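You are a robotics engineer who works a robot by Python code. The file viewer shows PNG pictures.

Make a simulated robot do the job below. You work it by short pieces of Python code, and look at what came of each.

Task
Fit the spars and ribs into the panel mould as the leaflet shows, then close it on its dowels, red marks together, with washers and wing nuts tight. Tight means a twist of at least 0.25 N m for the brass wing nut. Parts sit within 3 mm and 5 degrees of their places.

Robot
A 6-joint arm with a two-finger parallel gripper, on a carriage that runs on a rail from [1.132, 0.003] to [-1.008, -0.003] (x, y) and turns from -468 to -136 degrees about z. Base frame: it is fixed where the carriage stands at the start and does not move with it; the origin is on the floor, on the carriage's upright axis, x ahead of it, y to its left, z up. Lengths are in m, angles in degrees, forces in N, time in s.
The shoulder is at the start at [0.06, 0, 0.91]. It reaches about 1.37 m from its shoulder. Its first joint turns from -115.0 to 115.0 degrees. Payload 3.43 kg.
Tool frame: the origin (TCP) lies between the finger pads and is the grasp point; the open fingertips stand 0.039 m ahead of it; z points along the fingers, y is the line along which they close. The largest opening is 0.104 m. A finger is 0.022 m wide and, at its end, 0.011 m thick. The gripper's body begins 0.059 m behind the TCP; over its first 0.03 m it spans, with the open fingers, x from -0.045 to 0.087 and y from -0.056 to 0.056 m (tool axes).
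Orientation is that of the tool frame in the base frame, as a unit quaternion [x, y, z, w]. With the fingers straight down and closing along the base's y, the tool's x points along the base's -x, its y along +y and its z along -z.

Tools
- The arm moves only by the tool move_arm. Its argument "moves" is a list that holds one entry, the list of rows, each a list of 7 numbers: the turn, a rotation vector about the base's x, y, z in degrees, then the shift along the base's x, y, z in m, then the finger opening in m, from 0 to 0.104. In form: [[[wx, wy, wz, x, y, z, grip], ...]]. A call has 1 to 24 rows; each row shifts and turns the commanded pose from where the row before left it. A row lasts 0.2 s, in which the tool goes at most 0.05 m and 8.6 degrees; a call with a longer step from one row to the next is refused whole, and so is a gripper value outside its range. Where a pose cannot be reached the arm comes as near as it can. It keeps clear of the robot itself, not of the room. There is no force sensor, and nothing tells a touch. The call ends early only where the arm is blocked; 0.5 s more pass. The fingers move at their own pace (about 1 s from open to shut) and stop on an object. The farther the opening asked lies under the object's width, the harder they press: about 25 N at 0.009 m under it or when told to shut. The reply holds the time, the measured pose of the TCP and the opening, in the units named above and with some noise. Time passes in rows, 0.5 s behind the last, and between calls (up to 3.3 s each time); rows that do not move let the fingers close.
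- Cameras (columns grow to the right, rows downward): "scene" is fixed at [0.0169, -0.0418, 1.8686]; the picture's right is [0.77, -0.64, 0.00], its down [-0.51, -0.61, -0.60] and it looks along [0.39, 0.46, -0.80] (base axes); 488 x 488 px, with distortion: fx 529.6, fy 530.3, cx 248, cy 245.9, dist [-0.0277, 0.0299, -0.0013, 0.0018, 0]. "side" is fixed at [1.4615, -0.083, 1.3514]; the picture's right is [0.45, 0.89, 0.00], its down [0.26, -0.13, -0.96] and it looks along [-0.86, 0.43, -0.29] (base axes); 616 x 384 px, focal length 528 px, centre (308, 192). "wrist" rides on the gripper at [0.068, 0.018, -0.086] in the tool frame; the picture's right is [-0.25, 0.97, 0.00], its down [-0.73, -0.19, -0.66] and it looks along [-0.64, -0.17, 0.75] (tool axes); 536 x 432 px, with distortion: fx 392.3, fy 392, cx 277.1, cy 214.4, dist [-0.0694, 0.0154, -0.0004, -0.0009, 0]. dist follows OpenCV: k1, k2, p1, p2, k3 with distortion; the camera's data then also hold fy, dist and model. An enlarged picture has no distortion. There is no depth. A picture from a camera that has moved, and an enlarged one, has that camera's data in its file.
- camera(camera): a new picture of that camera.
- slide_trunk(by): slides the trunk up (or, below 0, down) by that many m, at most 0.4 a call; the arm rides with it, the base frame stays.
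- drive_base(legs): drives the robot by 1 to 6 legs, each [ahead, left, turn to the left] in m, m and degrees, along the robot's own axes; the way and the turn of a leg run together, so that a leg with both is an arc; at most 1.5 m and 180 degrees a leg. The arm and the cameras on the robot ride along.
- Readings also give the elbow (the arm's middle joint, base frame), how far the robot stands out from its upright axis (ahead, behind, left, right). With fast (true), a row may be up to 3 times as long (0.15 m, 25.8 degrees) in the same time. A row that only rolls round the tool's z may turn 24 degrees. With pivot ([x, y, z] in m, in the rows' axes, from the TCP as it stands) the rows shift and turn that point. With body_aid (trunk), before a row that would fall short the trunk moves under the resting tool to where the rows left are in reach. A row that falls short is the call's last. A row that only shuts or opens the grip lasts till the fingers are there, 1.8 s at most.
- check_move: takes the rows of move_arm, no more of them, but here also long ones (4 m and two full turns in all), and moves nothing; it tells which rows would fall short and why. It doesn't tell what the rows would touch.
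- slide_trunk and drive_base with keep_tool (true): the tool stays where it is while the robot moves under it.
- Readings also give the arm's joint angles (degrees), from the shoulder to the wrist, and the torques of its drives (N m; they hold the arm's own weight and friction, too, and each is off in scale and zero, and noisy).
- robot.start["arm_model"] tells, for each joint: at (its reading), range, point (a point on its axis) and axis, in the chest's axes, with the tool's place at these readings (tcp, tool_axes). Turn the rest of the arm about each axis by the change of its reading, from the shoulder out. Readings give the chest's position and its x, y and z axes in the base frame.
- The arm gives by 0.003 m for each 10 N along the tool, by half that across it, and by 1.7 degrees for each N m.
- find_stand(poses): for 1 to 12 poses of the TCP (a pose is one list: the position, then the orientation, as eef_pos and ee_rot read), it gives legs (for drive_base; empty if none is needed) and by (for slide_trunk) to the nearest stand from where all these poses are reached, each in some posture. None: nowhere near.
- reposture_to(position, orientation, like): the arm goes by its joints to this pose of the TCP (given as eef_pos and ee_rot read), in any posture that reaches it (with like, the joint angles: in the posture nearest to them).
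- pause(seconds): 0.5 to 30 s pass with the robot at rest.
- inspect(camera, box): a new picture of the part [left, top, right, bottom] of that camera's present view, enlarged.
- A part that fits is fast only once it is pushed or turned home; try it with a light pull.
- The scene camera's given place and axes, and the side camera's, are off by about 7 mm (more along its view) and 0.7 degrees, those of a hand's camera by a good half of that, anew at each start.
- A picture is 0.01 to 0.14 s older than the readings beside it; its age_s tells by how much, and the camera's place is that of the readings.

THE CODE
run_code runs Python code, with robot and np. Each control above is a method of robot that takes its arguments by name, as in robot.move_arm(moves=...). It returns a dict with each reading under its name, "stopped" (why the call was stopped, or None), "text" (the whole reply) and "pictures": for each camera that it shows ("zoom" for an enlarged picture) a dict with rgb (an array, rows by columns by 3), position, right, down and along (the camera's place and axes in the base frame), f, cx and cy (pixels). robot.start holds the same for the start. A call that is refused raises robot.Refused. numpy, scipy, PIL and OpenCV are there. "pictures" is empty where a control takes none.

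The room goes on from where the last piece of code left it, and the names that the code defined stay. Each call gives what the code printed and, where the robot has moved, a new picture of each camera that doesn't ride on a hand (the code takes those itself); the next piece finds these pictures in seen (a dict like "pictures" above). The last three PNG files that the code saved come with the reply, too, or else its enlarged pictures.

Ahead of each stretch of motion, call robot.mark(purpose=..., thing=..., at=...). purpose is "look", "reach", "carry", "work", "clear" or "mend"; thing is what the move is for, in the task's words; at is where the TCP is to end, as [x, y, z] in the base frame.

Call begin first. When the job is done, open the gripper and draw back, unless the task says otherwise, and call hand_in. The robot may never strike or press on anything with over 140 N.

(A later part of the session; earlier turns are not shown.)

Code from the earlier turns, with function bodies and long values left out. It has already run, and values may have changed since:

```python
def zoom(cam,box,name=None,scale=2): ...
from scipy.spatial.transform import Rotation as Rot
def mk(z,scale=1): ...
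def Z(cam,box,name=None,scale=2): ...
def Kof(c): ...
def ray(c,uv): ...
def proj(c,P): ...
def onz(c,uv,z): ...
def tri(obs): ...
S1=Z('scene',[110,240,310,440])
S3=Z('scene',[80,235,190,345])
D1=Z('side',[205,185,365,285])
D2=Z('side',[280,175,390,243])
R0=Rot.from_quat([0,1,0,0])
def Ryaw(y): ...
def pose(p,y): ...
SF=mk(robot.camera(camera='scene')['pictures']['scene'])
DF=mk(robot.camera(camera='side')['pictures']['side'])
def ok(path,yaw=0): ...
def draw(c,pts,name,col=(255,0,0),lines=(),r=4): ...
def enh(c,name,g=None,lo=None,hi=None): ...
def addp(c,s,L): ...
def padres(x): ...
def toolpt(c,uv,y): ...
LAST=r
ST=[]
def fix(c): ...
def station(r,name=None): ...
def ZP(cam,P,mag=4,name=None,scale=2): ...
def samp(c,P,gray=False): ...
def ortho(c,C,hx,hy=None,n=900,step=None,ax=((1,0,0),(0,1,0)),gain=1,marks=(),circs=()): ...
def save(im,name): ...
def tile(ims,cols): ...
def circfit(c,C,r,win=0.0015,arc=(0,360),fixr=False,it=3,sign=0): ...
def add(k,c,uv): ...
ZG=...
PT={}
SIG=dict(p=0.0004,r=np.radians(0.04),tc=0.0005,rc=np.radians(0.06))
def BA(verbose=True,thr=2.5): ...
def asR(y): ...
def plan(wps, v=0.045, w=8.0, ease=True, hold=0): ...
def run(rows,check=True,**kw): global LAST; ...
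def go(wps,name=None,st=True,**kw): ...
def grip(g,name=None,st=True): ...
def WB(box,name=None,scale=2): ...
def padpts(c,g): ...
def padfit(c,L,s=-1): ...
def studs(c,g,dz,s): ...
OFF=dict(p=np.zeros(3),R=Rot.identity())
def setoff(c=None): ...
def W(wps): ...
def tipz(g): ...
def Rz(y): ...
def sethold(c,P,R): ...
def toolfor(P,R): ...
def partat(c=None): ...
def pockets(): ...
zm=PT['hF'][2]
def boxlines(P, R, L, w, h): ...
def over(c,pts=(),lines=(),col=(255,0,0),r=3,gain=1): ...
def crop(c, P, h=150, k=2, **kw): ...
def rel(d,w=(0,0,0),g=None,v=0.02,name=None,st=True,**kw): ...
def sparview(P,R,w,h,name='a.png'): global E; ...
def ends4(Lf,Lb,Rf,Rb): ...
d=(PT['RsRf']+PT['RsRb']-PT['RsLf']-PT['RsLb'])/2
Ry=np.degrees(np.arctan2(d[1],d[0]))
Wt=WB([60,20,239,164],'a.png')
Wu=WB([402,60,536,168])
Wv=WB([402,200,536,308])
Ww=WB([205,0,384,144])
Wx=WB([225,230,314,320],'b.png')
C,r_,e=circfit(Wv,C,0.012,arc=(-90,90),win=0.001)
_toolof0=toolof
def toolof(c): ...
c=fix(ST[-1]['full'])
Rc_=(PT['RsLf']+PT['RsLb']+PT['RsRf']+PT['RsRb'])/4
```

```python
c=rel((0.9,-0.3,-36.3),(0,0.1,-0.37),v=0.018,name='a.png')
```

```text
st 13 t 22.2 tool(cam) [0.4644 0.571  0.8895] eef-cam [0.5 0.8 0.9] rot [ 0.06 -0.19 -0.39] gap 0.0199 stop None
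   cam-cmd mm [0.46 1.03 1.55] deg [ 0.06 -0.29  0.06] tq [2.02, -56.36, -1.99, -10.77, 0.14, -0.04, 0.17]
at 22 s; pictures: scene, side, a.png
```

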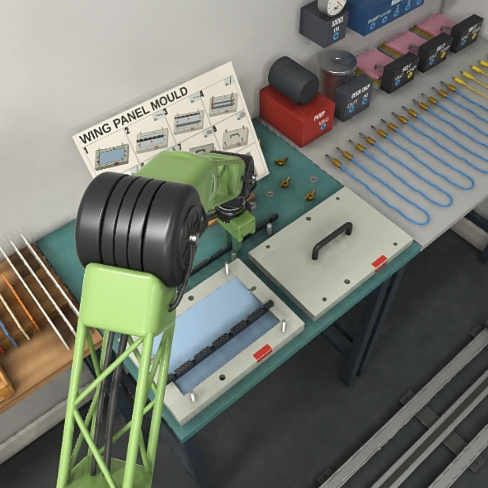

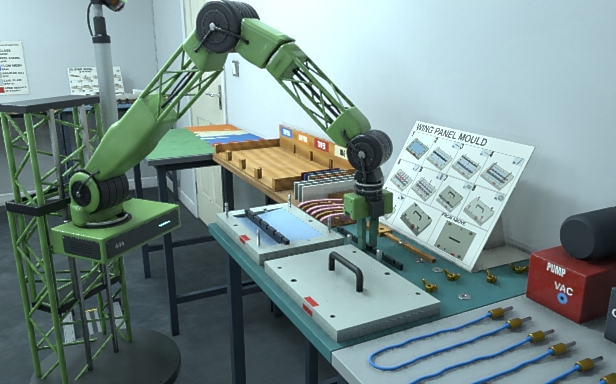

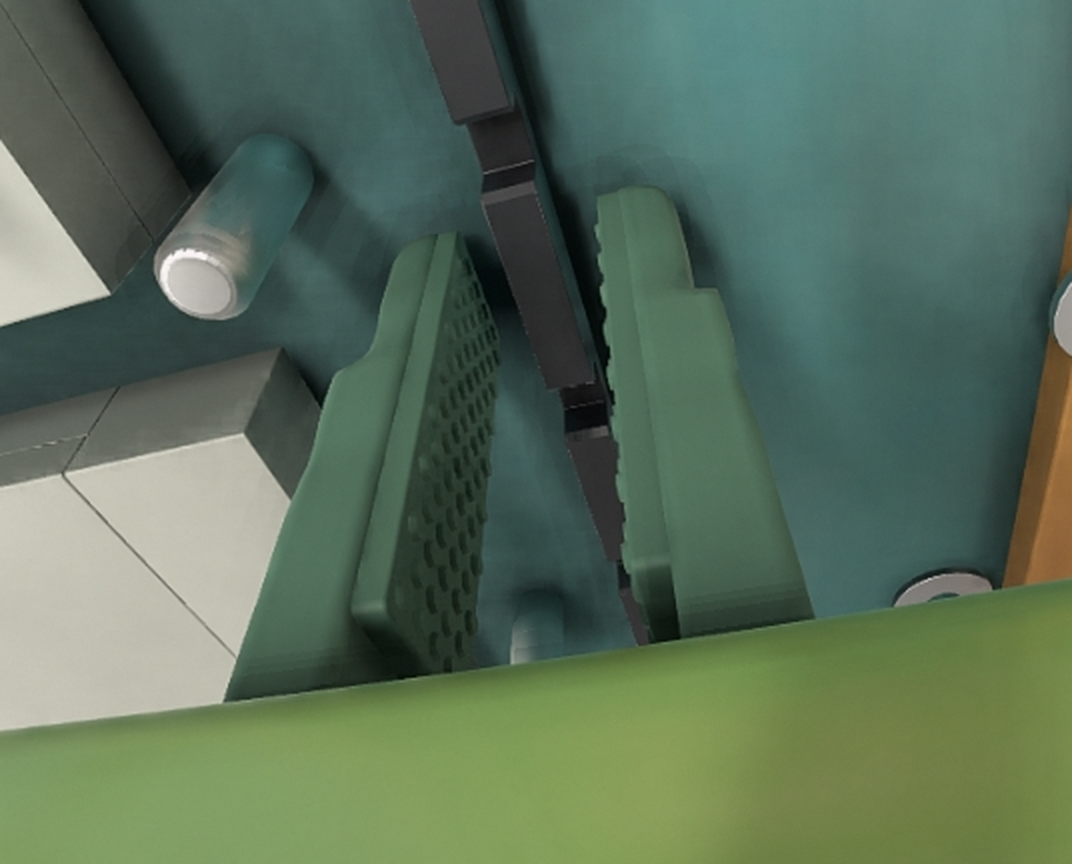

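```python
c=grip(0.0)
assert 0.005<LAST['finger_gap']<0.0095
Wy=WB([30,110,209,254]); 
c=fix(ST[-1]['full']); print(c['tp'])
sethold(c,(0.4637,0.5713,0.8743),Rz(-0.25))
PK=pockets(); zm=PT['hF'][2]; Rp=(PK['Lr']+PK['Rr'])/2; print(PK)
OFF['p']=np.array([0.0005,0.0008,0.0005]); OFF['R']=Rot.from_rotvec([0,0.0,-0.1],degrees=True)
p,R=toolfor((Rp[0],Rp[1],zm+0.0139+0.008),Rz(-0.03)); print(p)
robot.mark(purpose='carry',thing='rear spar',at=[float(p[0]),float(p[1]),0.912])
p0=c['tp']
c=go(W([((p0[0],p0[1],0.93),R,None,0.03),((p0[0]-0.01,p0[1]-0.008,0.975),R,None),((p[0]+0.02,p[1]+0.01,0.975),R,None),((p[0],p[1],0.96),R,None,0.03),(p,R,None,0.016)]),'b.png')
P,R=partat(); print(P,R.as_rotvec(degrees=True)); sparview(P,R,0.008,0.0139)
```

```text
st 14 t 22.7 tool(cam) [0.4644 0.5711 0.8893] eef-cam [0.5 0.8 1. ] rot [ 0.05 -0.19 -0.39] gap 0.0078 stop None
   cam-cmd mm [0.46 1.12 1.4 ] deg [ 0.05 -0.29  0.06] tq [2.36, -58.11, -0.17, -10.89, -0.28, -0.2, 0.4]
[0.4644 0.5711 0.8893]
held at [ 0.78  0.22 15.  ] [-0.05  0.19  0.14]
{'Lr': array([0.1395, 0.4366, 0.8904]), 'Lf': array([0.1395, 0.382 , 0.8904]), 'Rr': array([0.4186, 0.4367, 0.8904]), 'Rf': array([0.4186, 0.3818, 0.8904])}
[0.2798 0.4364 0.9273]
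st 15 t 25.4 tool(cam) [0.2791 0.437  0.9274] eef-cam [-0.   0.7  0.6] rot [ 0.04 -0.15  0.11] gap 0.0078 stop None
   cam-cmd mm [-0.15  1.41  0.65] deg [-0.01  0.04  0.18] tq [3.0, -39.52, -0.67, -8.05, -0.26, 0.17, 0.66]
[0.2784 0.4373 0.9124] [-0.0135  0.0364  0.2509]
at 25 s; pictures: scene, side, b.png, a.png
```

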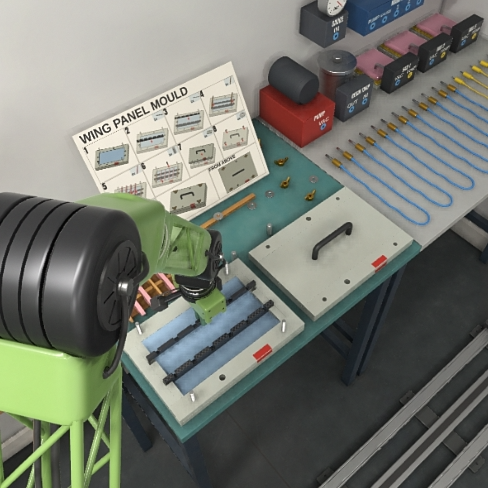

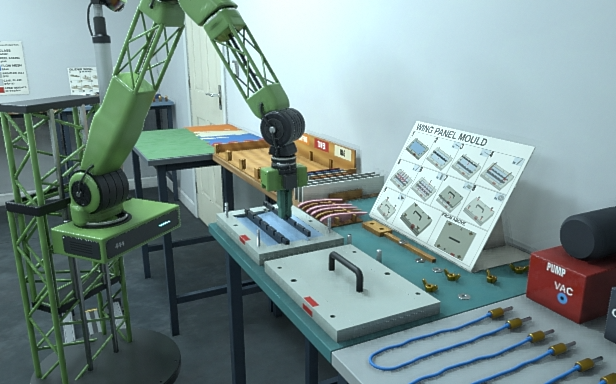

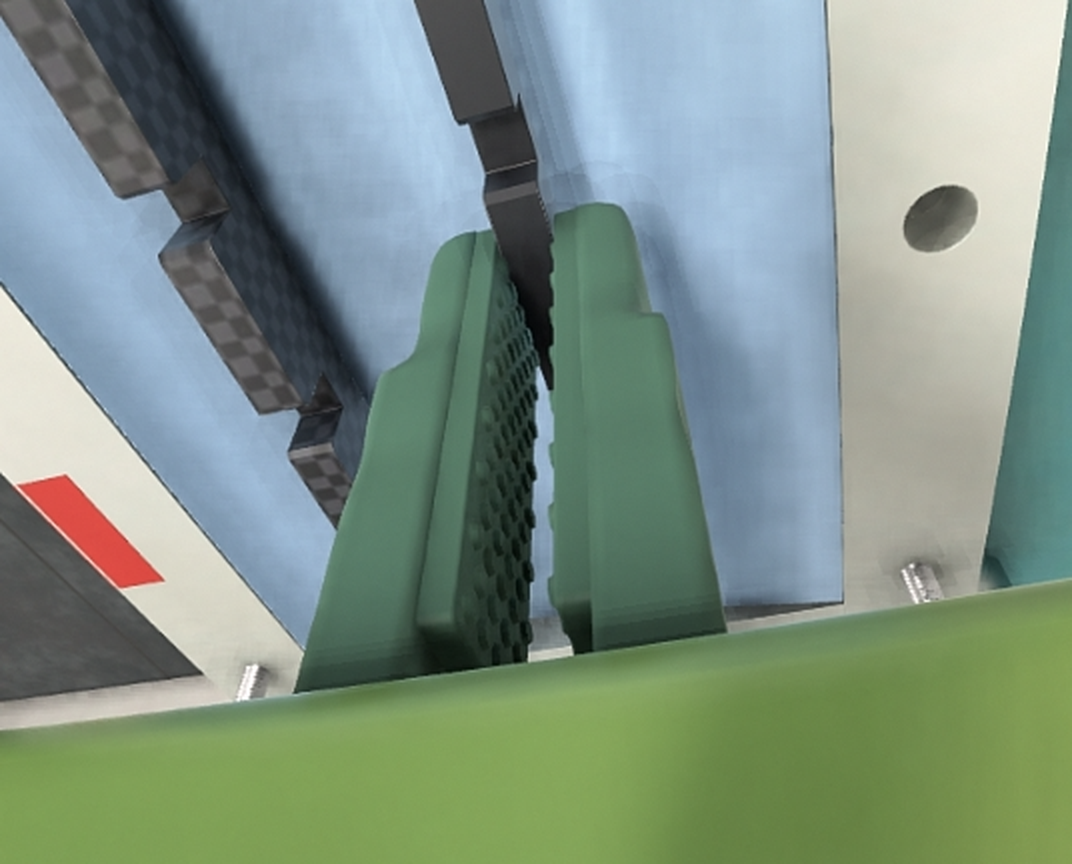

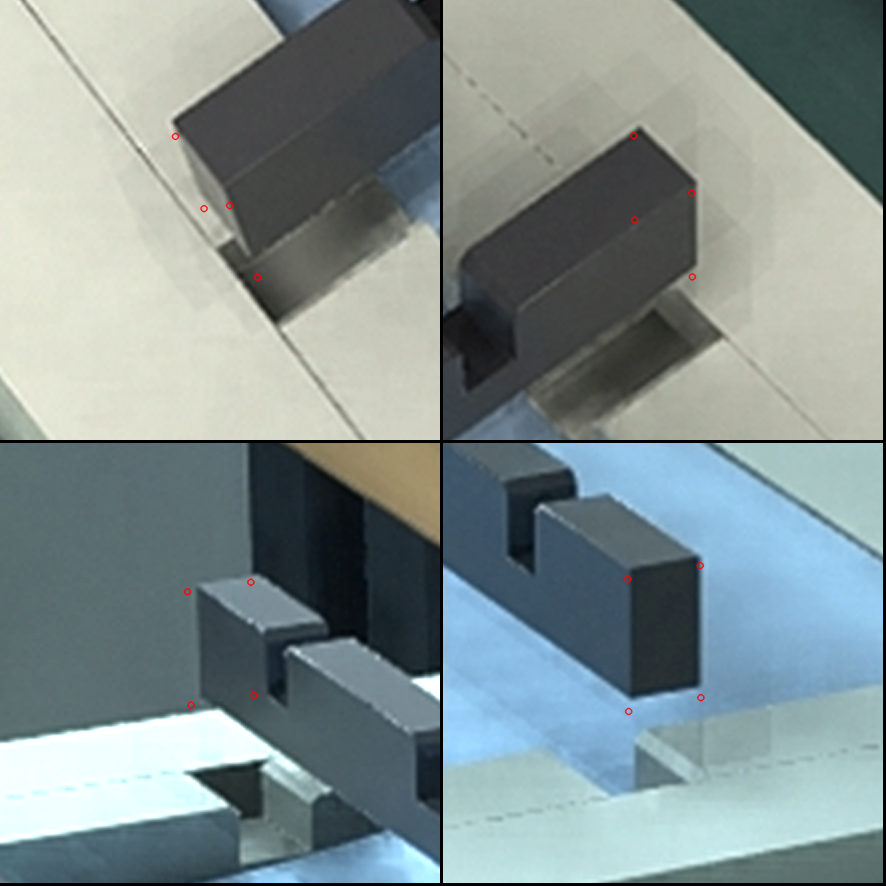

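```python
Wz=WB([402,55,536,163]); Wa2=WB([0,215,134,323],'a.png'); Wb2=WB([370,240,504,348],'b.png')
C,r_,e=circfit(Wz,PT['hB'],0.0064,win=0.003); print('hB',C,r_,e); add('hB',Wz,proj(Wz,C))
Cn=ends4(((225,187),(196,142)),((172,121),(256,131)),((254,182),(187,126)),((197,126),(256,112)))
print('target',Rp)
```

```text
hB [0.2935 0.5038 0.8904] 0.006287449614756649 0.04739643051041507
[0.14   0.4337 0.9133] 0.1
[0.1399 0.4413 0.9135] 0.09
[0.4179 0.4338 0.9135] 0.03
[0.4178 0.4416 0.9137] 0.02
centre [0.2789 0.4376 0.9135] yaw 0.035 dz 0.0002 len 0.2779
target [0.279  0.4367 0.8904]
at 25 s; pictures: a.png, b.png
```

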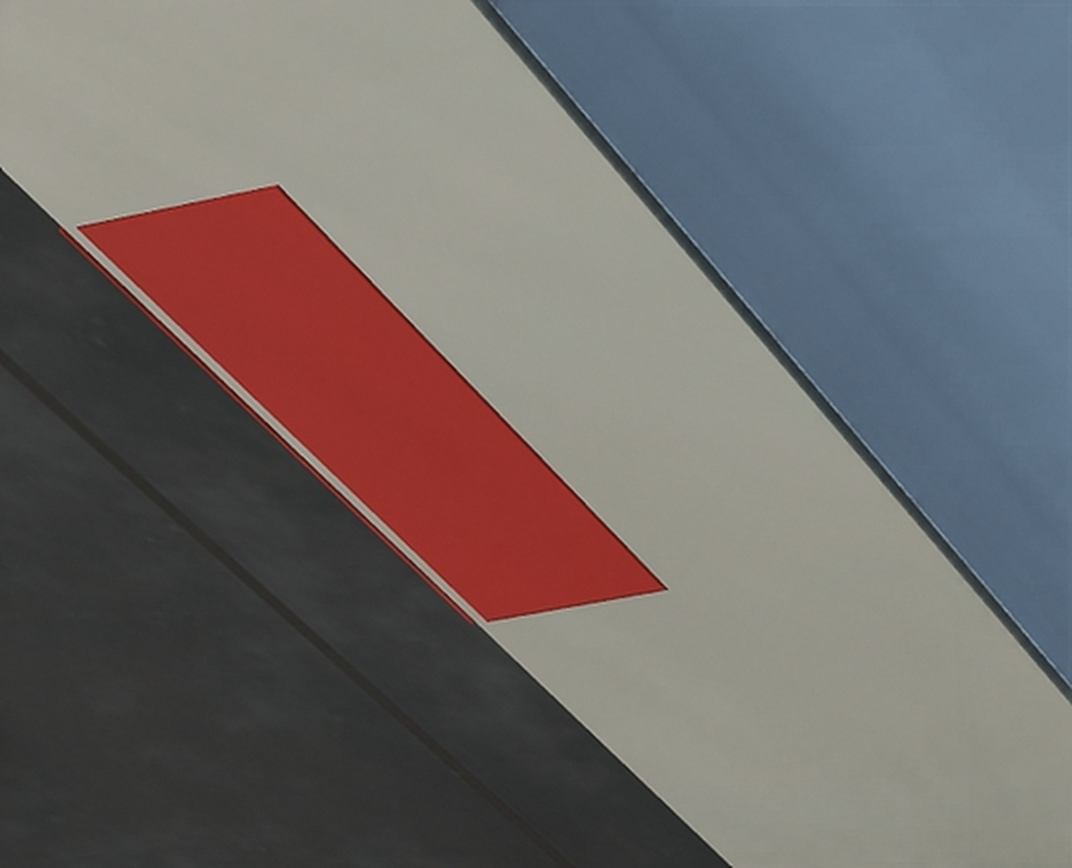

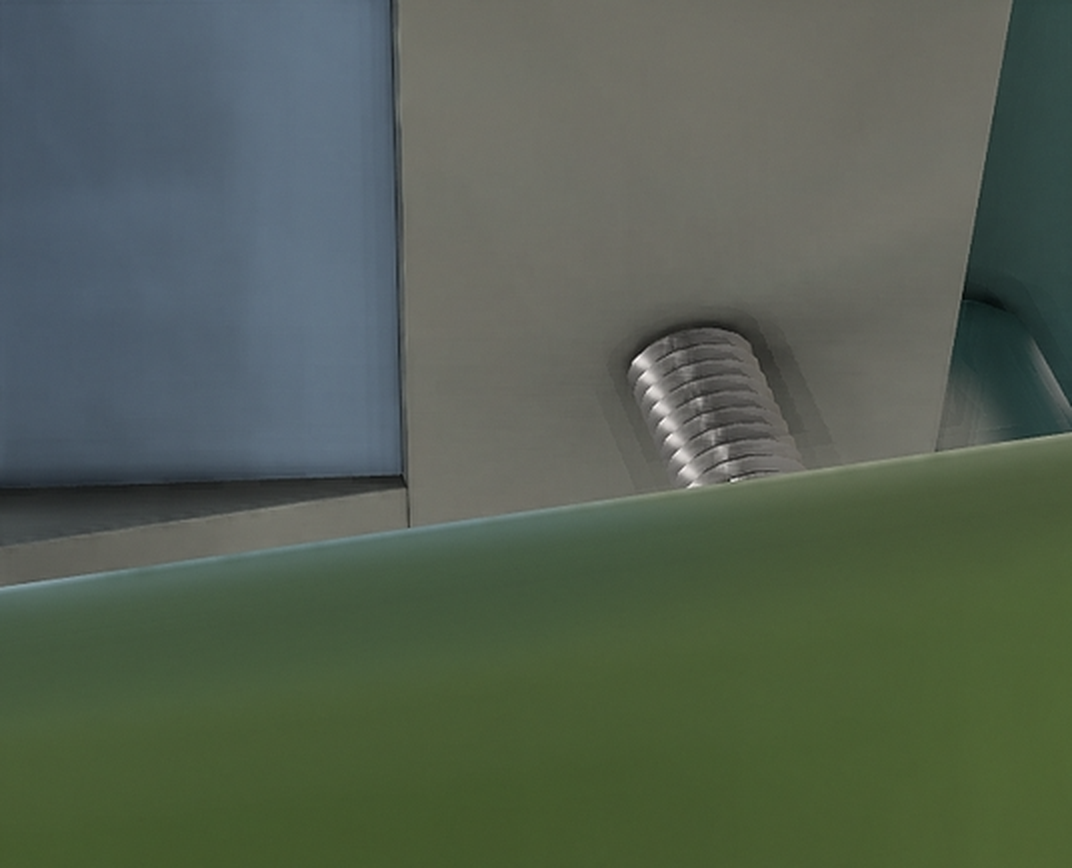

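```python
for k,c_,uv in [('rFL',Wa2,(77,227)),('rBL',Wa2,(278,185)),('rFR',Wa2,(487,622)),('cBR',Wb2,(407,487)),('rBR',Wa2,(668,589)),('rBR',S1,(769,504)),('rBR',D1,(354,421))]: add(k,c_,uv)
ZG['red'].append('rBR')
c=rel((0.5,-0.9,-8.0),v=0.008)
sparview(Cn+np.array([.5,-.9,-8])/1000,Rz(0),0.008,0.0139)
```

```text
st 16 t 26.0 tool(cam) [0.2803 0.4344 0.9185] eef-cam [-0.3 -0.1  0.6] rot [ 0.09 -0.2   0.13] gap 0.0078 stop None
   cam-cmd mm [ 0.54 -0.29 -0.28] deg [ 0.04 -0.01  0.19] tq [2.94, -39.29, -0.41, -8.43, -0.25, 0.18, 0.35]
at 26 s; pictures: scene, side, a.png
```

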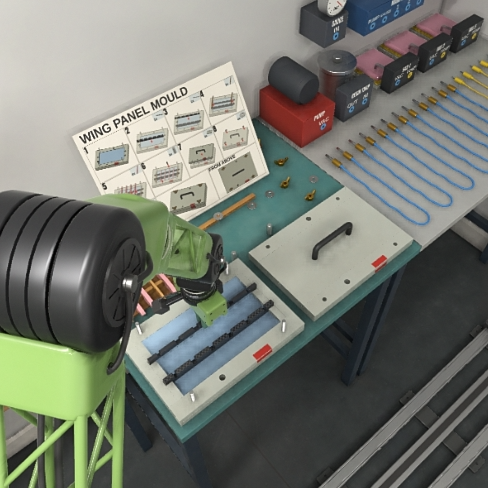

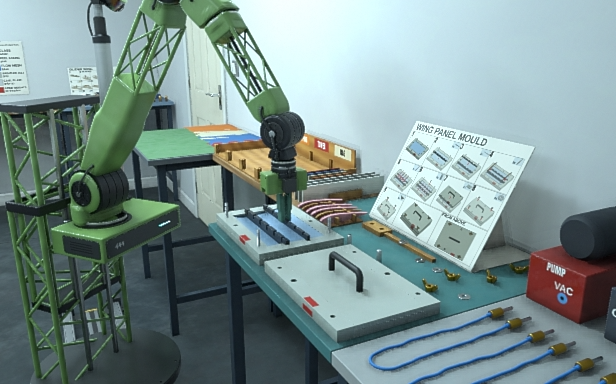

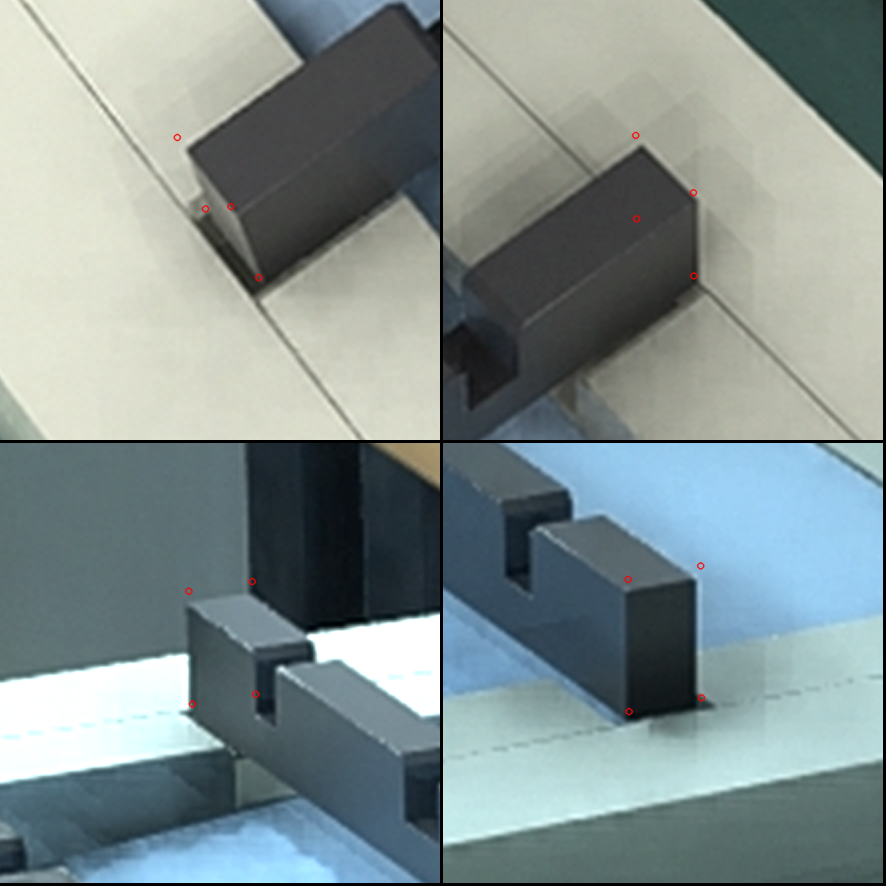

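```python
Cn2=ends4(((240,214),(187,161)),((188,148),(250,151)),((255,201),(182,148)),((199,145),(253,135)))
print('target',Rp,'moved',(Cn2-Cn)*1000)
for i in (6,7,8,9,10,11,15,16): print(i,ST[i]['r']['eef_pos'],_toolof0(ST[i]['full'])[0],ST[i]['r']['joint angles'],ST[i]['r']['chest position'],ST[i]['r']['trunk travel left (down, up)'])
```

```text
[0.1409 0.4323 0.904 ] 0.01
[0.1409 0.4402 0.904 ] 0.13
[0.4185 0.4323 0.9044] 0.02
[0.4185 0.4401 0.9044] 0.02
centre [0.2797 0.4362 0.9042] yaw -0.013 dz 0.0003 len 0.2776
target [0.279  0.4367 0.8904] moved [ 0.8099 -1.3939 -9.3011]
6 [0.2807, 0.3822, 0.9421] [0.2799 0.3819 0.9411] [5.2, 24.7, 0.0, 122.4, 0.8, 32.9, 32.9] [-0.281, -0.001, 0.9095] [-0.525, 0.465]
7 [0.2792, 0.3816, 0.9238] [0.2794 0.3806 0.924 ] [5.2, 26.0, 0.0, 123.4, 0.9, 30.6, 32.8] [-0.2811, -0.001, 0.9095] [-0.525, 0.465]
8 [0.2792, 0.379, 0.9219] [0.2797 0.38   0.9204] [5.3, 26.1, 0.0, 123.4, 0.9, 30.4, 32.6] [-0.2811, -0.0011, 0.9095] [-0.525, 0.465]
9 [0.28, 0.3799, 0.9094] [0.28   0.3797 0.9095] [5.3, 27.1, 0.0, 123.9, 1.0, 29.0, 32.5] [-0.2813, -0.0011, 0.9097] [-0.525, 0.465]
10 [0.28, 0.3799, 0.9094] [0.28   0.3797 0.9094] [5.3, 27.1, 0.0, 123.9, 0.9, 28.9, 32.6] [-0.2814, -0.0012, 0.9097] [-0.525, 0.465]
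11 [0.2792, 0.381, 0.9112] [0.2807 0.3806 0.9121] [5.2, 26.9, 0.0, 123.8, 0.9, 29.2, 32.7] [-0.2811, -0.001, 0.9094] [-0.525, 0.465]
15 [0.2791, 0.4377, 0.928] [0.2792 0.4364 0.9269] [0.9, 27.4, 0.0, 119.2, -0.1, 33.1, 37.9] [-0.2812, -0.001, 0.9095] [-0.525, 0.465]
16 [0.28, 0.4343, 0.9191] [0.2806 0.4346 0.9179] [1.1, 28.0, 0.0, 119.7, -0.1, 32.1, 37.7] [-0.281, -0.001, 0.9095] [-0.525, 0.465]
at 26 s; pictures: none, as the robot has not moved
```

```python
c=rel((-0.3,0.3,-8.5),v=0.004)
sparview(np.array([0.2795,0.4367,zm+0.0068]),Rz(0),0.008,0.0068)
```

```text
st 17 t 27.3 tool(cam) [0.2803 0.4355 0.9117] eef-cam [ 0.1 -0.5 -0.3] rot [ 0.05 -0.17  0.21] gap 0.0078 stop None
   cam-cmd mm [0.78 0.43 1.46] deg [0.   0.01 0.28] tq [4.14, -40.27, -0.94, -5.62, 0.16, -0.18, 0.05]
at 27 s; pictures: scene, side, a.png
```

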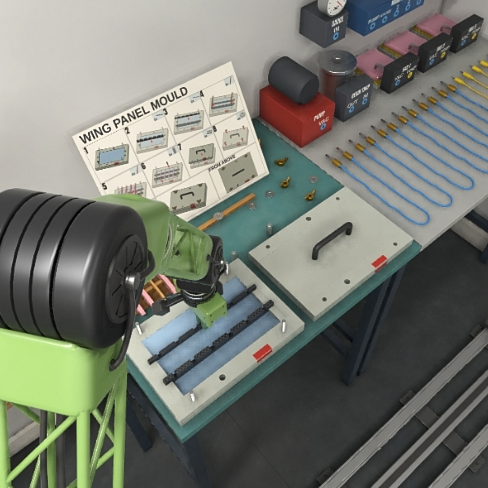

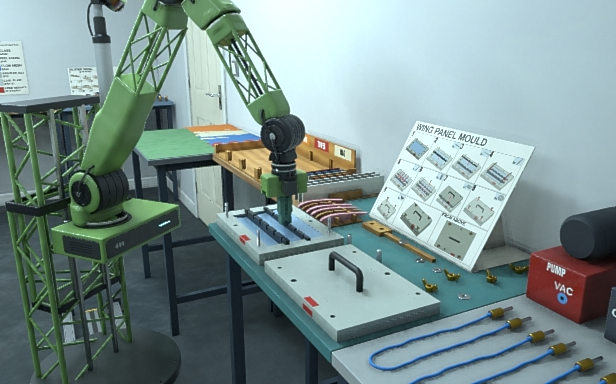

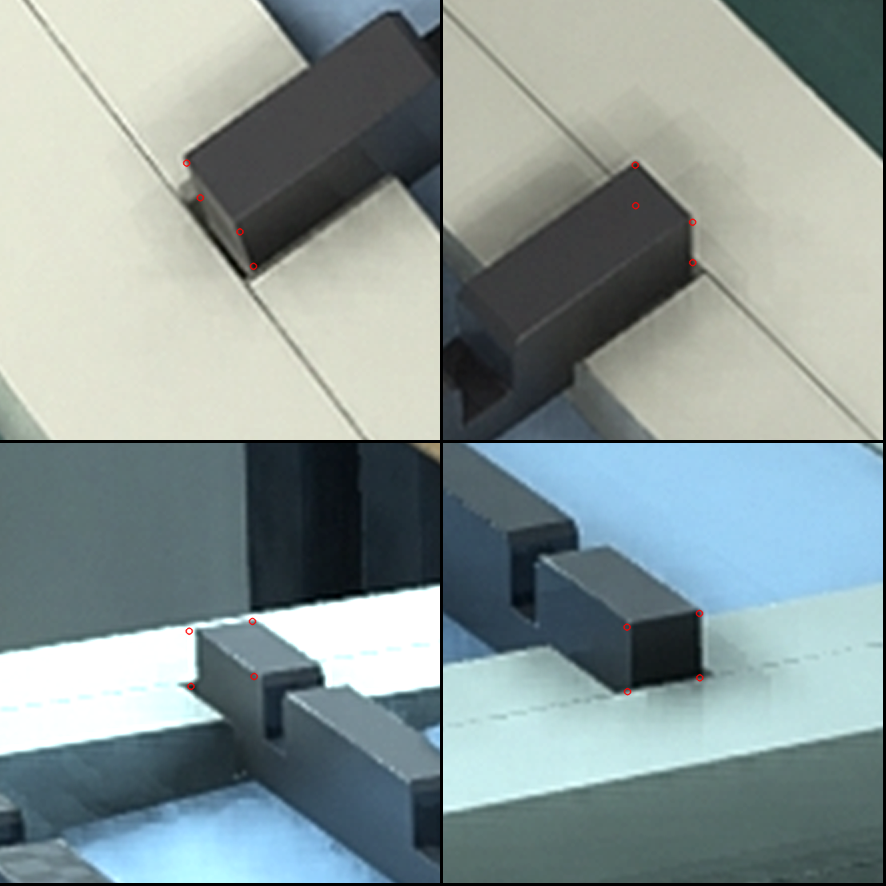

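```python
BA(verbose=True)
for k in('p1n','p1t','y1n','y1t','p2t','p3t','y2n','y2t','p4n','p4t'): print(k,PT[k])
Dr=ZP('side',(0.28,0.6156,0.88),6)
save(ortho(Dr,(0.2838,0.6156,0.878),0.08,0.022,n=1200,step=0.01,ax=((0,1,0),(0,0,1)),gain=1.5),'a.png')
save(ortho(S3,(0.21,0.6156,0.889),0.095,0.085,n=1100,step=0.01),'b.png')
```

```text
rms 0.63 mount [-0.038 -0.04  -0.052] [ 0.061  0.018 -0.086]
scene [0.41 0.77 0.13] [2.8 2.3 0.3]
side [-0.13  0.56 -0.14] [ 0.1 -5.5 -0.2]
 st 0 [ 0.024 -0.006  0.004] [-0.11 -0.11  0.3 ]
 st 1 [-0.001 -0.016  0.006] [ 0.14 -0.74 -0.73]
 st 2 [ 0.004 -0.003 -0.022] [-0.22 -0.11  0.25]
 st 5 [-0.01  -0.014  0.063] [ 0.77 -0.36  0.34]
 st 6 [-0.002 -0.004  0.012] [-0.62  0.59  0.4 ]
 st 12 [ 0.006  0.029 -0.005] [-0.16  0.48 -0.69]
 st 15 [ 0.025 -0.014 -0.007] [0.18 0.27 0.13]
outl [('leafR', 'side', None, [-2.8, 1.1])]
p1n [0.139  0.5419 0.8804]
p1t [0.1396 0.6901 0.8805]
y1n [0.1671 0.5419 0.8807]
y1t [0.1676 0.6901 0.8805]
p2t [0.1954 0.6904 0.8804]
p3t [0.2233 0.6901 0.8805]
y2n [0.2511 0.5426 0.8796]
y2t [0.2516 0.6901 0.8805]
p4n [0.2789 0.5421 0.8808]
p4t [0.2793 0.6903 0.8805]
at 27 s; pictures: a.png, b.png
```

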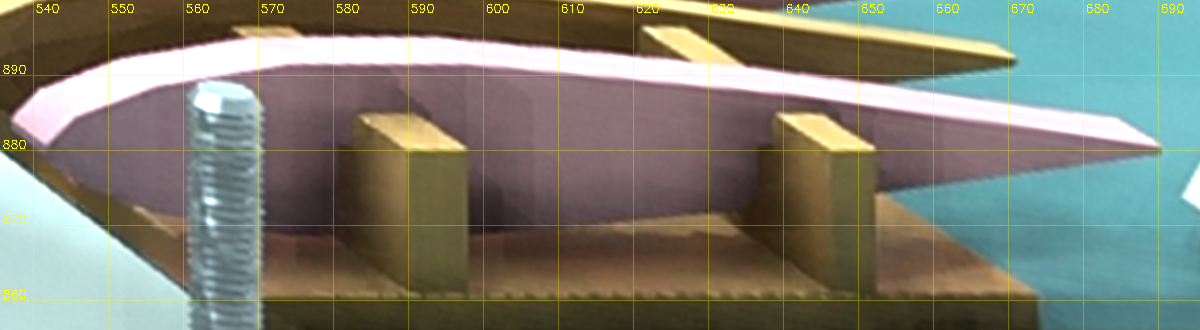

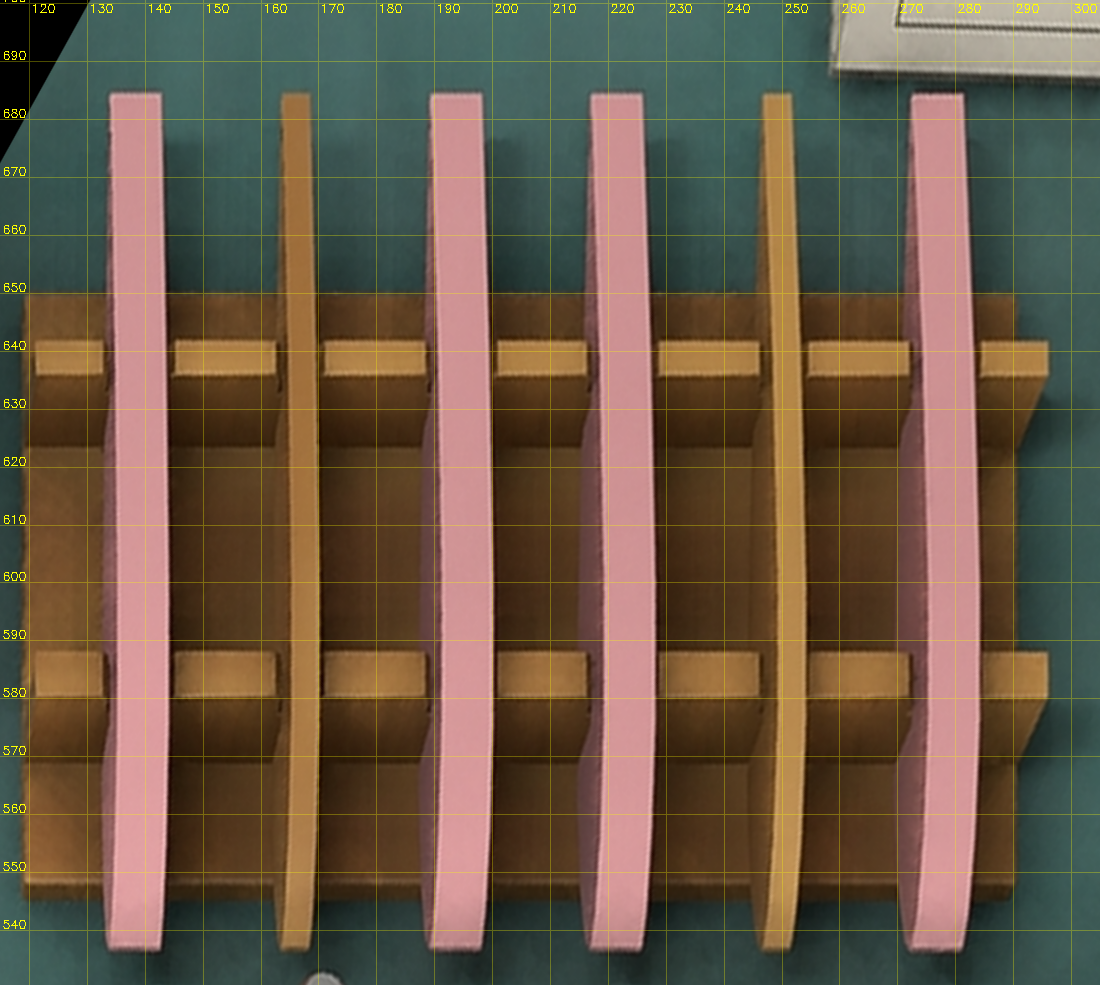

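```python
print('plate',tri([(fix(S3),(38,768)),(fix(D2),(247,135))]))
robot.mark(purpose='clear',thing='rear spar',at=[0.28,0.437,0.95])
grip(0.014,st=False)
OFF['p']=np.array([0.0005,0.0007,0.0005]); OFF['R']=Rot.identity()
robot.mark(purpose='reach',thing='wooden rib',at=[0.1674,0.614,0.903])
c=go(W([((0.28,0.4365,0.945),0,None,0.025),((0.265,0.47,0.975),18,None),((0.18,0.60,0.975),82,None),((0.1674,0.614,0.955),90,None,0.03),((0.1674,0.614,0.925),90,None,0.02)]),'a.png')
```

```text
plate (array([0.085 , 0.5823, 0.9217]), array([0.0001, 0.0001]))
st 18 t 31.6 tool(cam) [0.1674 0.614  0.9244] eef-cam [-0.   0.8 -0.5] rot [ 0.34 -0.23 89.93] gap 0.0138 stop None
   cam-cmd mm [ 0.55  0.71 -0.09] deg [ 0.36  0.06 -0.07] tq [4.01, -42.47, -1.61, -7.4, -0.16, 0.08, 0.31]
at 32 s; pictures: scene, side, a.png
```

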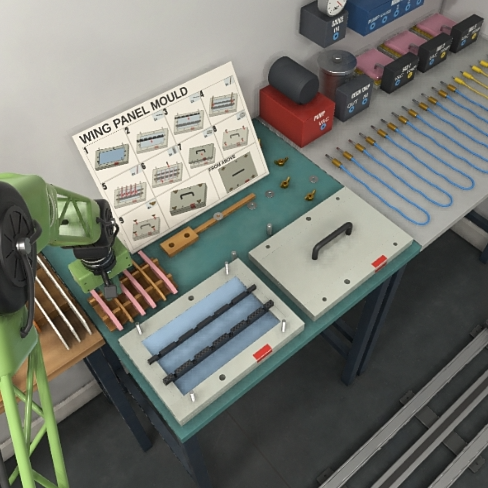

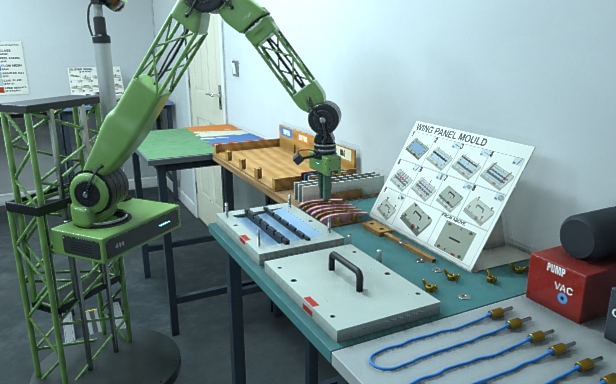

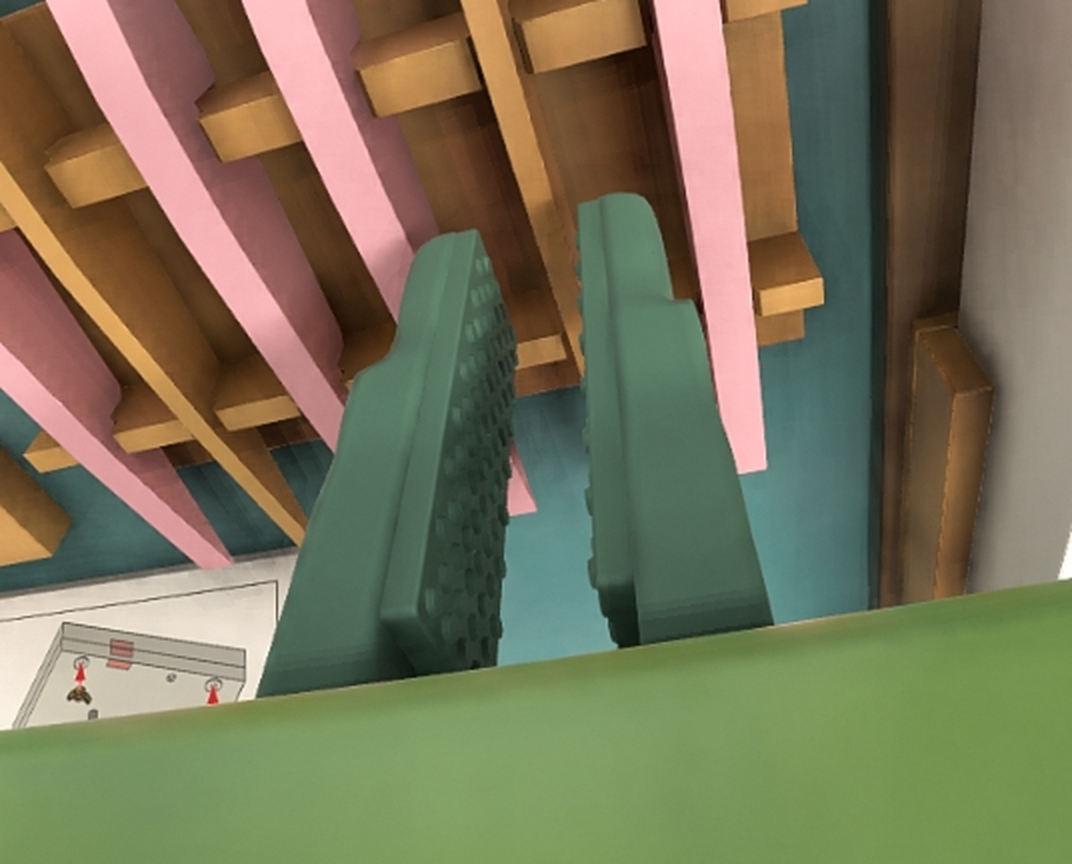

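```python
def ZR(cam,pts,name=None,scale=2,pad=2):
    if cam=='wrist': c=fix(ST[-1]['full']); u=(proj(c,pts)+.5)/2-.5; W_,H_=536,432
    elif cam=='scene': u=proj(fix(SF),pts); W_,H_=488,488
    else: u=proj(fix(DF),pts); W_,H_=616,384
    l,t=np.floor(u.min(0))-pad; r,b=np.ceil(u.max(0))+pad
    l,t,r,b=max(l,0),max(t,0),min(r,W_),min(b,H_)
    c=Z(cam,[int(l),int(t),int(r),int(b)],name,scale)
    if cam=='wrist': c['st']=len(ST)-1
    return fix(c)
def OR(cam,C,hx,hy=None,ax=((1,0,0),(0,1,0)),**kw):
    global OC
    hy=hy or hx; ex,ey=np.array(ax,float)
    OC=ZR(cam,[np.array(C)+a*hx*ex+b*hy*ey for a in(-1,1) for b in(-1,1)])
    return ortho(OC,C,hx,hy,ax=ax,**kw)
c=fix(ST[-1]['full']); print(c['tp'])
save(OR('wrist',(0.1674,0.605,0.8908),0.035,0.03,n=900,step=0.005),'a.png'); Wk1=OC
ims=[]
for x0 in (0.19,0.28,0.37):
    ims.append(OR('scene',(x0,0.4367,zm+0.0069),0.05,0.009,n=1100,step=0.005,gain=1.6)); ims.append(OR('scene',(x0,0.382,zm+0.0108),0.05,0.009,n=1100,step=0.005,gain=1.6))
save(tile(ims,1),'b.png')
```

```text
[0.1674 0.614  0.9244]
at 32 s; pictures: a.png, b.png
```

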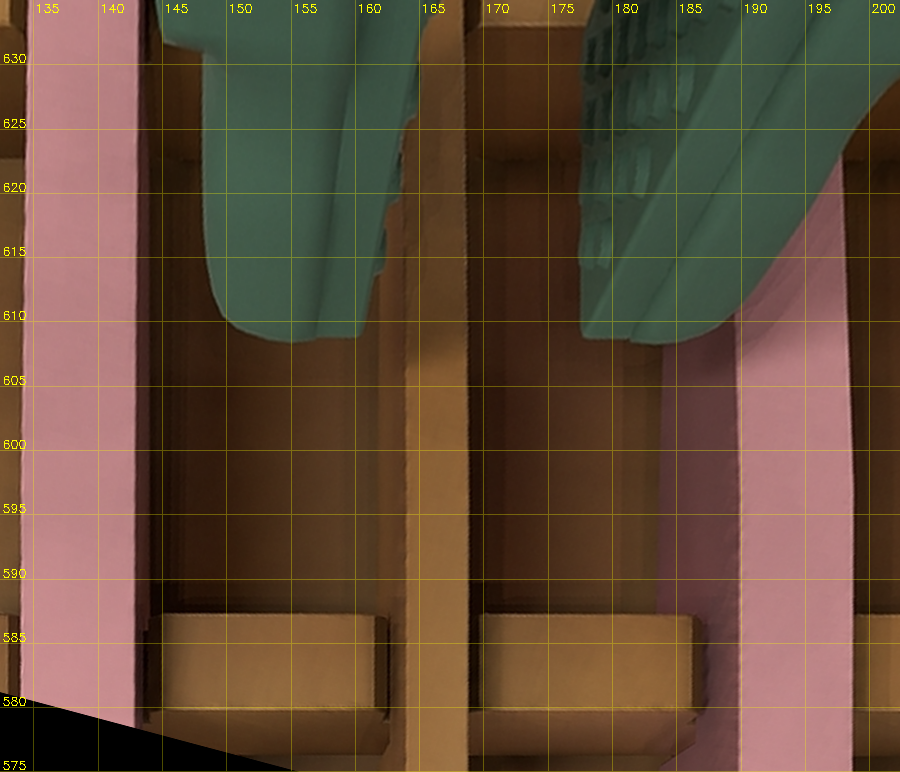

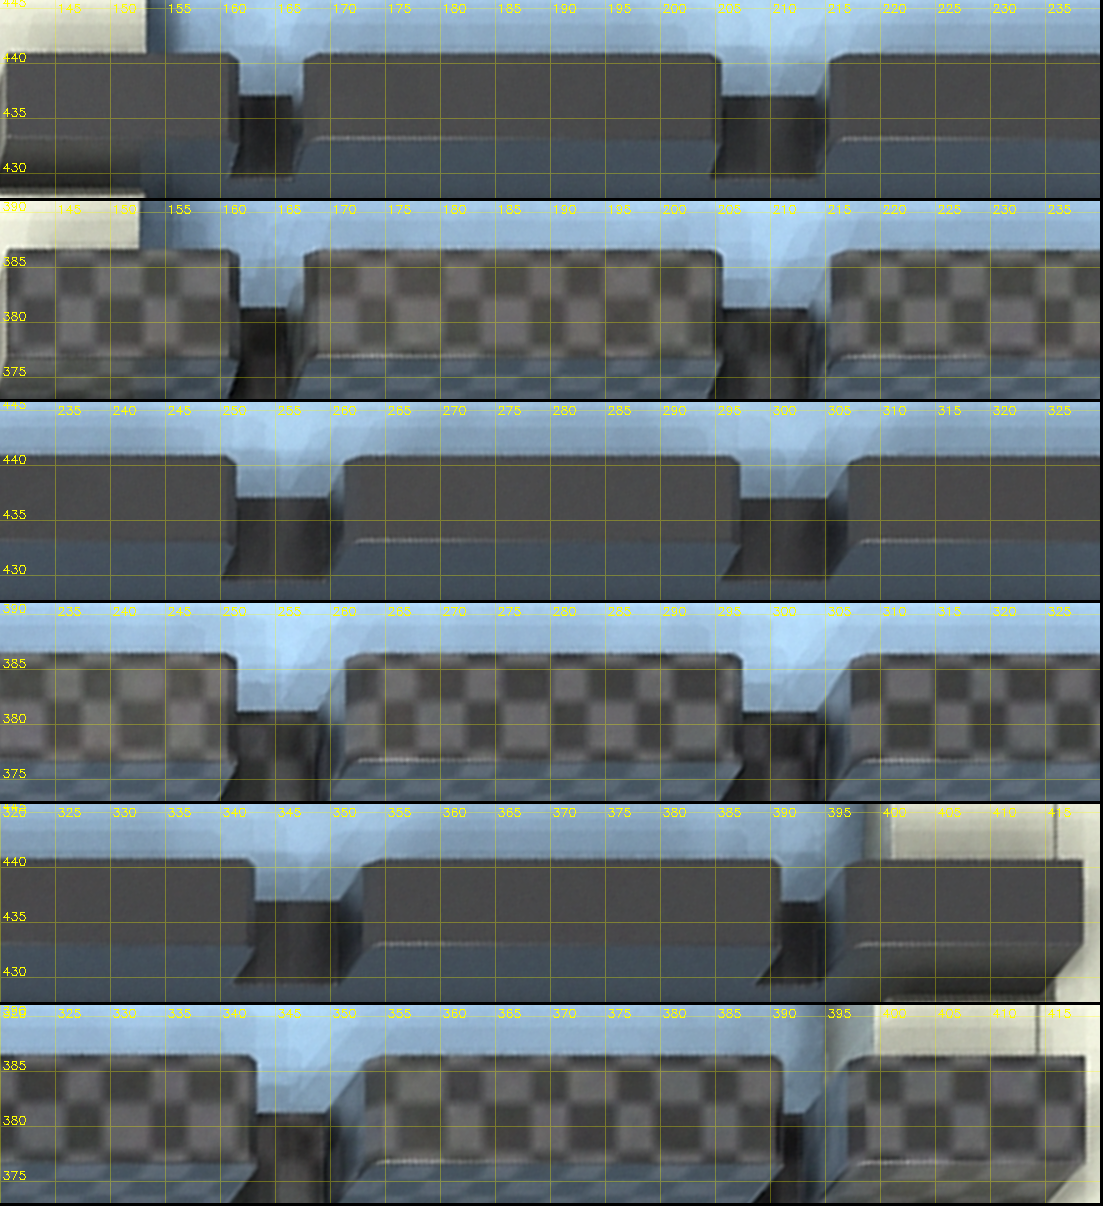

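```python
SLOT=[0.27955+(i-2.5)*0.04593 for i in range(6)]
c=rel((-1.05,-0.6,-21.0),(-0.2,0,0),v=0.011)
c=fix(ST[-1]['full']); print(c['tp'])
YZ=((0,1,0),(0,0,1))
im1=OR('wrist',(0.1674,0.6,0.8908),0.035,0.024,n=900,step=0.005,marks=[c['tp']+c['tR']@np.array([0,0,0.0125])])
save(im1,'a.png')
```

```text
st 19 t 32.5 tool(cam) [0.1668 0.6131 0.9047] eef-cam [-0.2  0.5  0.9] rot [ 0.28 -0.04 90.06] gap 0.0138 stop None
   cam-cmd mm [1.   0.36 1.2 ] deg [0.4  0.15 0.06] tq [4.57, -44.05, -2.03, -6.84, -0.19, 0.32, 0.34]
[0.1668 0.6131 0.9047]
at 32 s; pictures: scene, side, a.png
```

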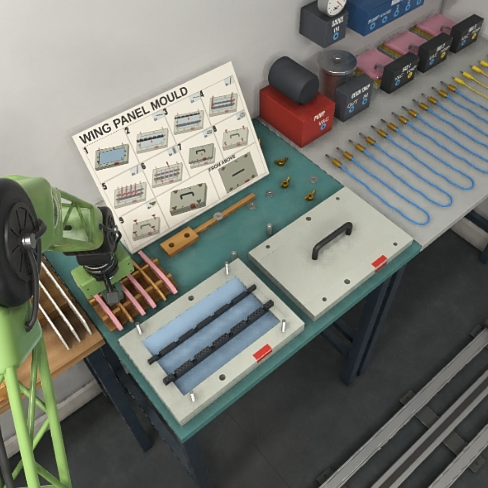

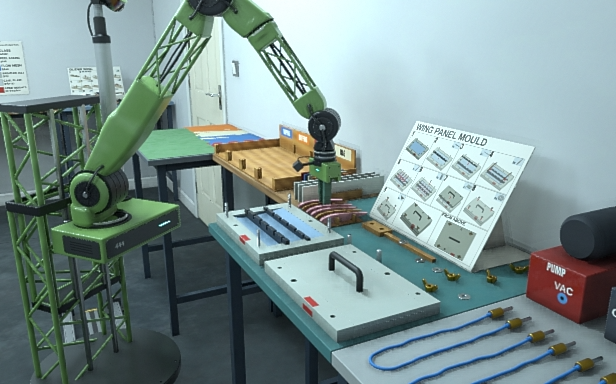

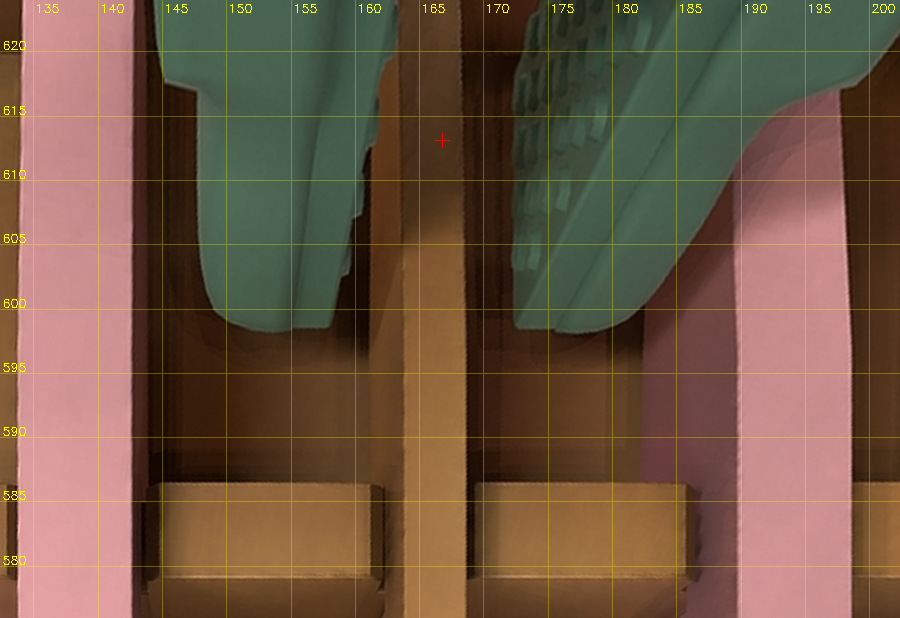

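```python
c=grip(0.0); assert 0.003<LAST['finger_gap']<0.0065
c=fix(ST[-1]['full'])
# rib frame: origin on the chord line at mid chord
sethold(c,(c['tp'][0],0.6161-0.0012,0.8805-0.0003),Rz(0))
setoff(c)
RY=0.412
def carry_rib(xs,h=0.027,name='a.png'):
    p,R=toolfor((xs,RY,zm+h),Rz(-0.02)); p0=fix(ST[-1]['full'])['tp']; R_0=Rot.from_matrix(ST[-1]['full']['tR'])
    robot.mark(purpose='carry',thing=THING,at=[float(p[0]),float(p[1]),float(p[2]-h)])
    u=(p-p0)*[1,1,0]; u/=np.linalg.norm(u)
    return go(W([((p0[0],p0[1],p0[2]+0.03),R_0,None,0.018),((p0[0],p0[1],0.965),R,None,0.035),(np.array([p0[0],p0[1],0.982])+0.015*u,R,None),(np.array([p[0],p[1],0.982])-0.015*u,R,None),((p[0],p[1],0.967),R,None,0.03),(p,R,None,0.016)]),name)
THING='wooden rib'
c=carry_rib(SLOT[0])
P,R=partat(); print(P,R.as_rotvec(degrees=True))
save(OR('side',(P[0]+0.0025,RY,0.905),0.085,0.03,ax=YZ,n=1300,step=0.01,gain=1.5,marks=[P+R.apply([0.0025,s*0.0741,0]) for s in(-1,1)]),'b.png')
```

```text
st 20 t 33.0 tool(cam) [0.1669 0.6138 0.9055] eef-cam [-0.6  0.1  0.2] rot [-0.25 -0.1  90.02] gap 0.0047 stop None
   cam-cmd mm [1.01 1.13 2.03] deg [ 0.1  -0.23  0.02] tq [3.75, -45.05, -2.84, -8.08, 0.15, 0.04, 0.09]
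held at [-1.11  0.1  25.33] [  0.25   0.1  -90.02]
   OFF [1.01 1.13 2.03] [ 0.1  -0.23  0.02]
st 21 t 35.6 tool(cam) [0.1643 0.4105 0.9442] eef-cam [ 0.3  0.3 -0. ] rot [-0.35  0.2  89.89] gap 0.0047 stop None
   cam-cmd mm [0.62 0.67 3.53] deg [-0.15 -0.1  -0.09] tq [2.15, -31.27, -3.86, -5.86, -0.43, 0.13, 0.28]
[0.1643 0.4114 0.9189] [-0.2586  0.1308 -0.1363]
at 36 s; pictures: scene, side, a.png, b.png
```

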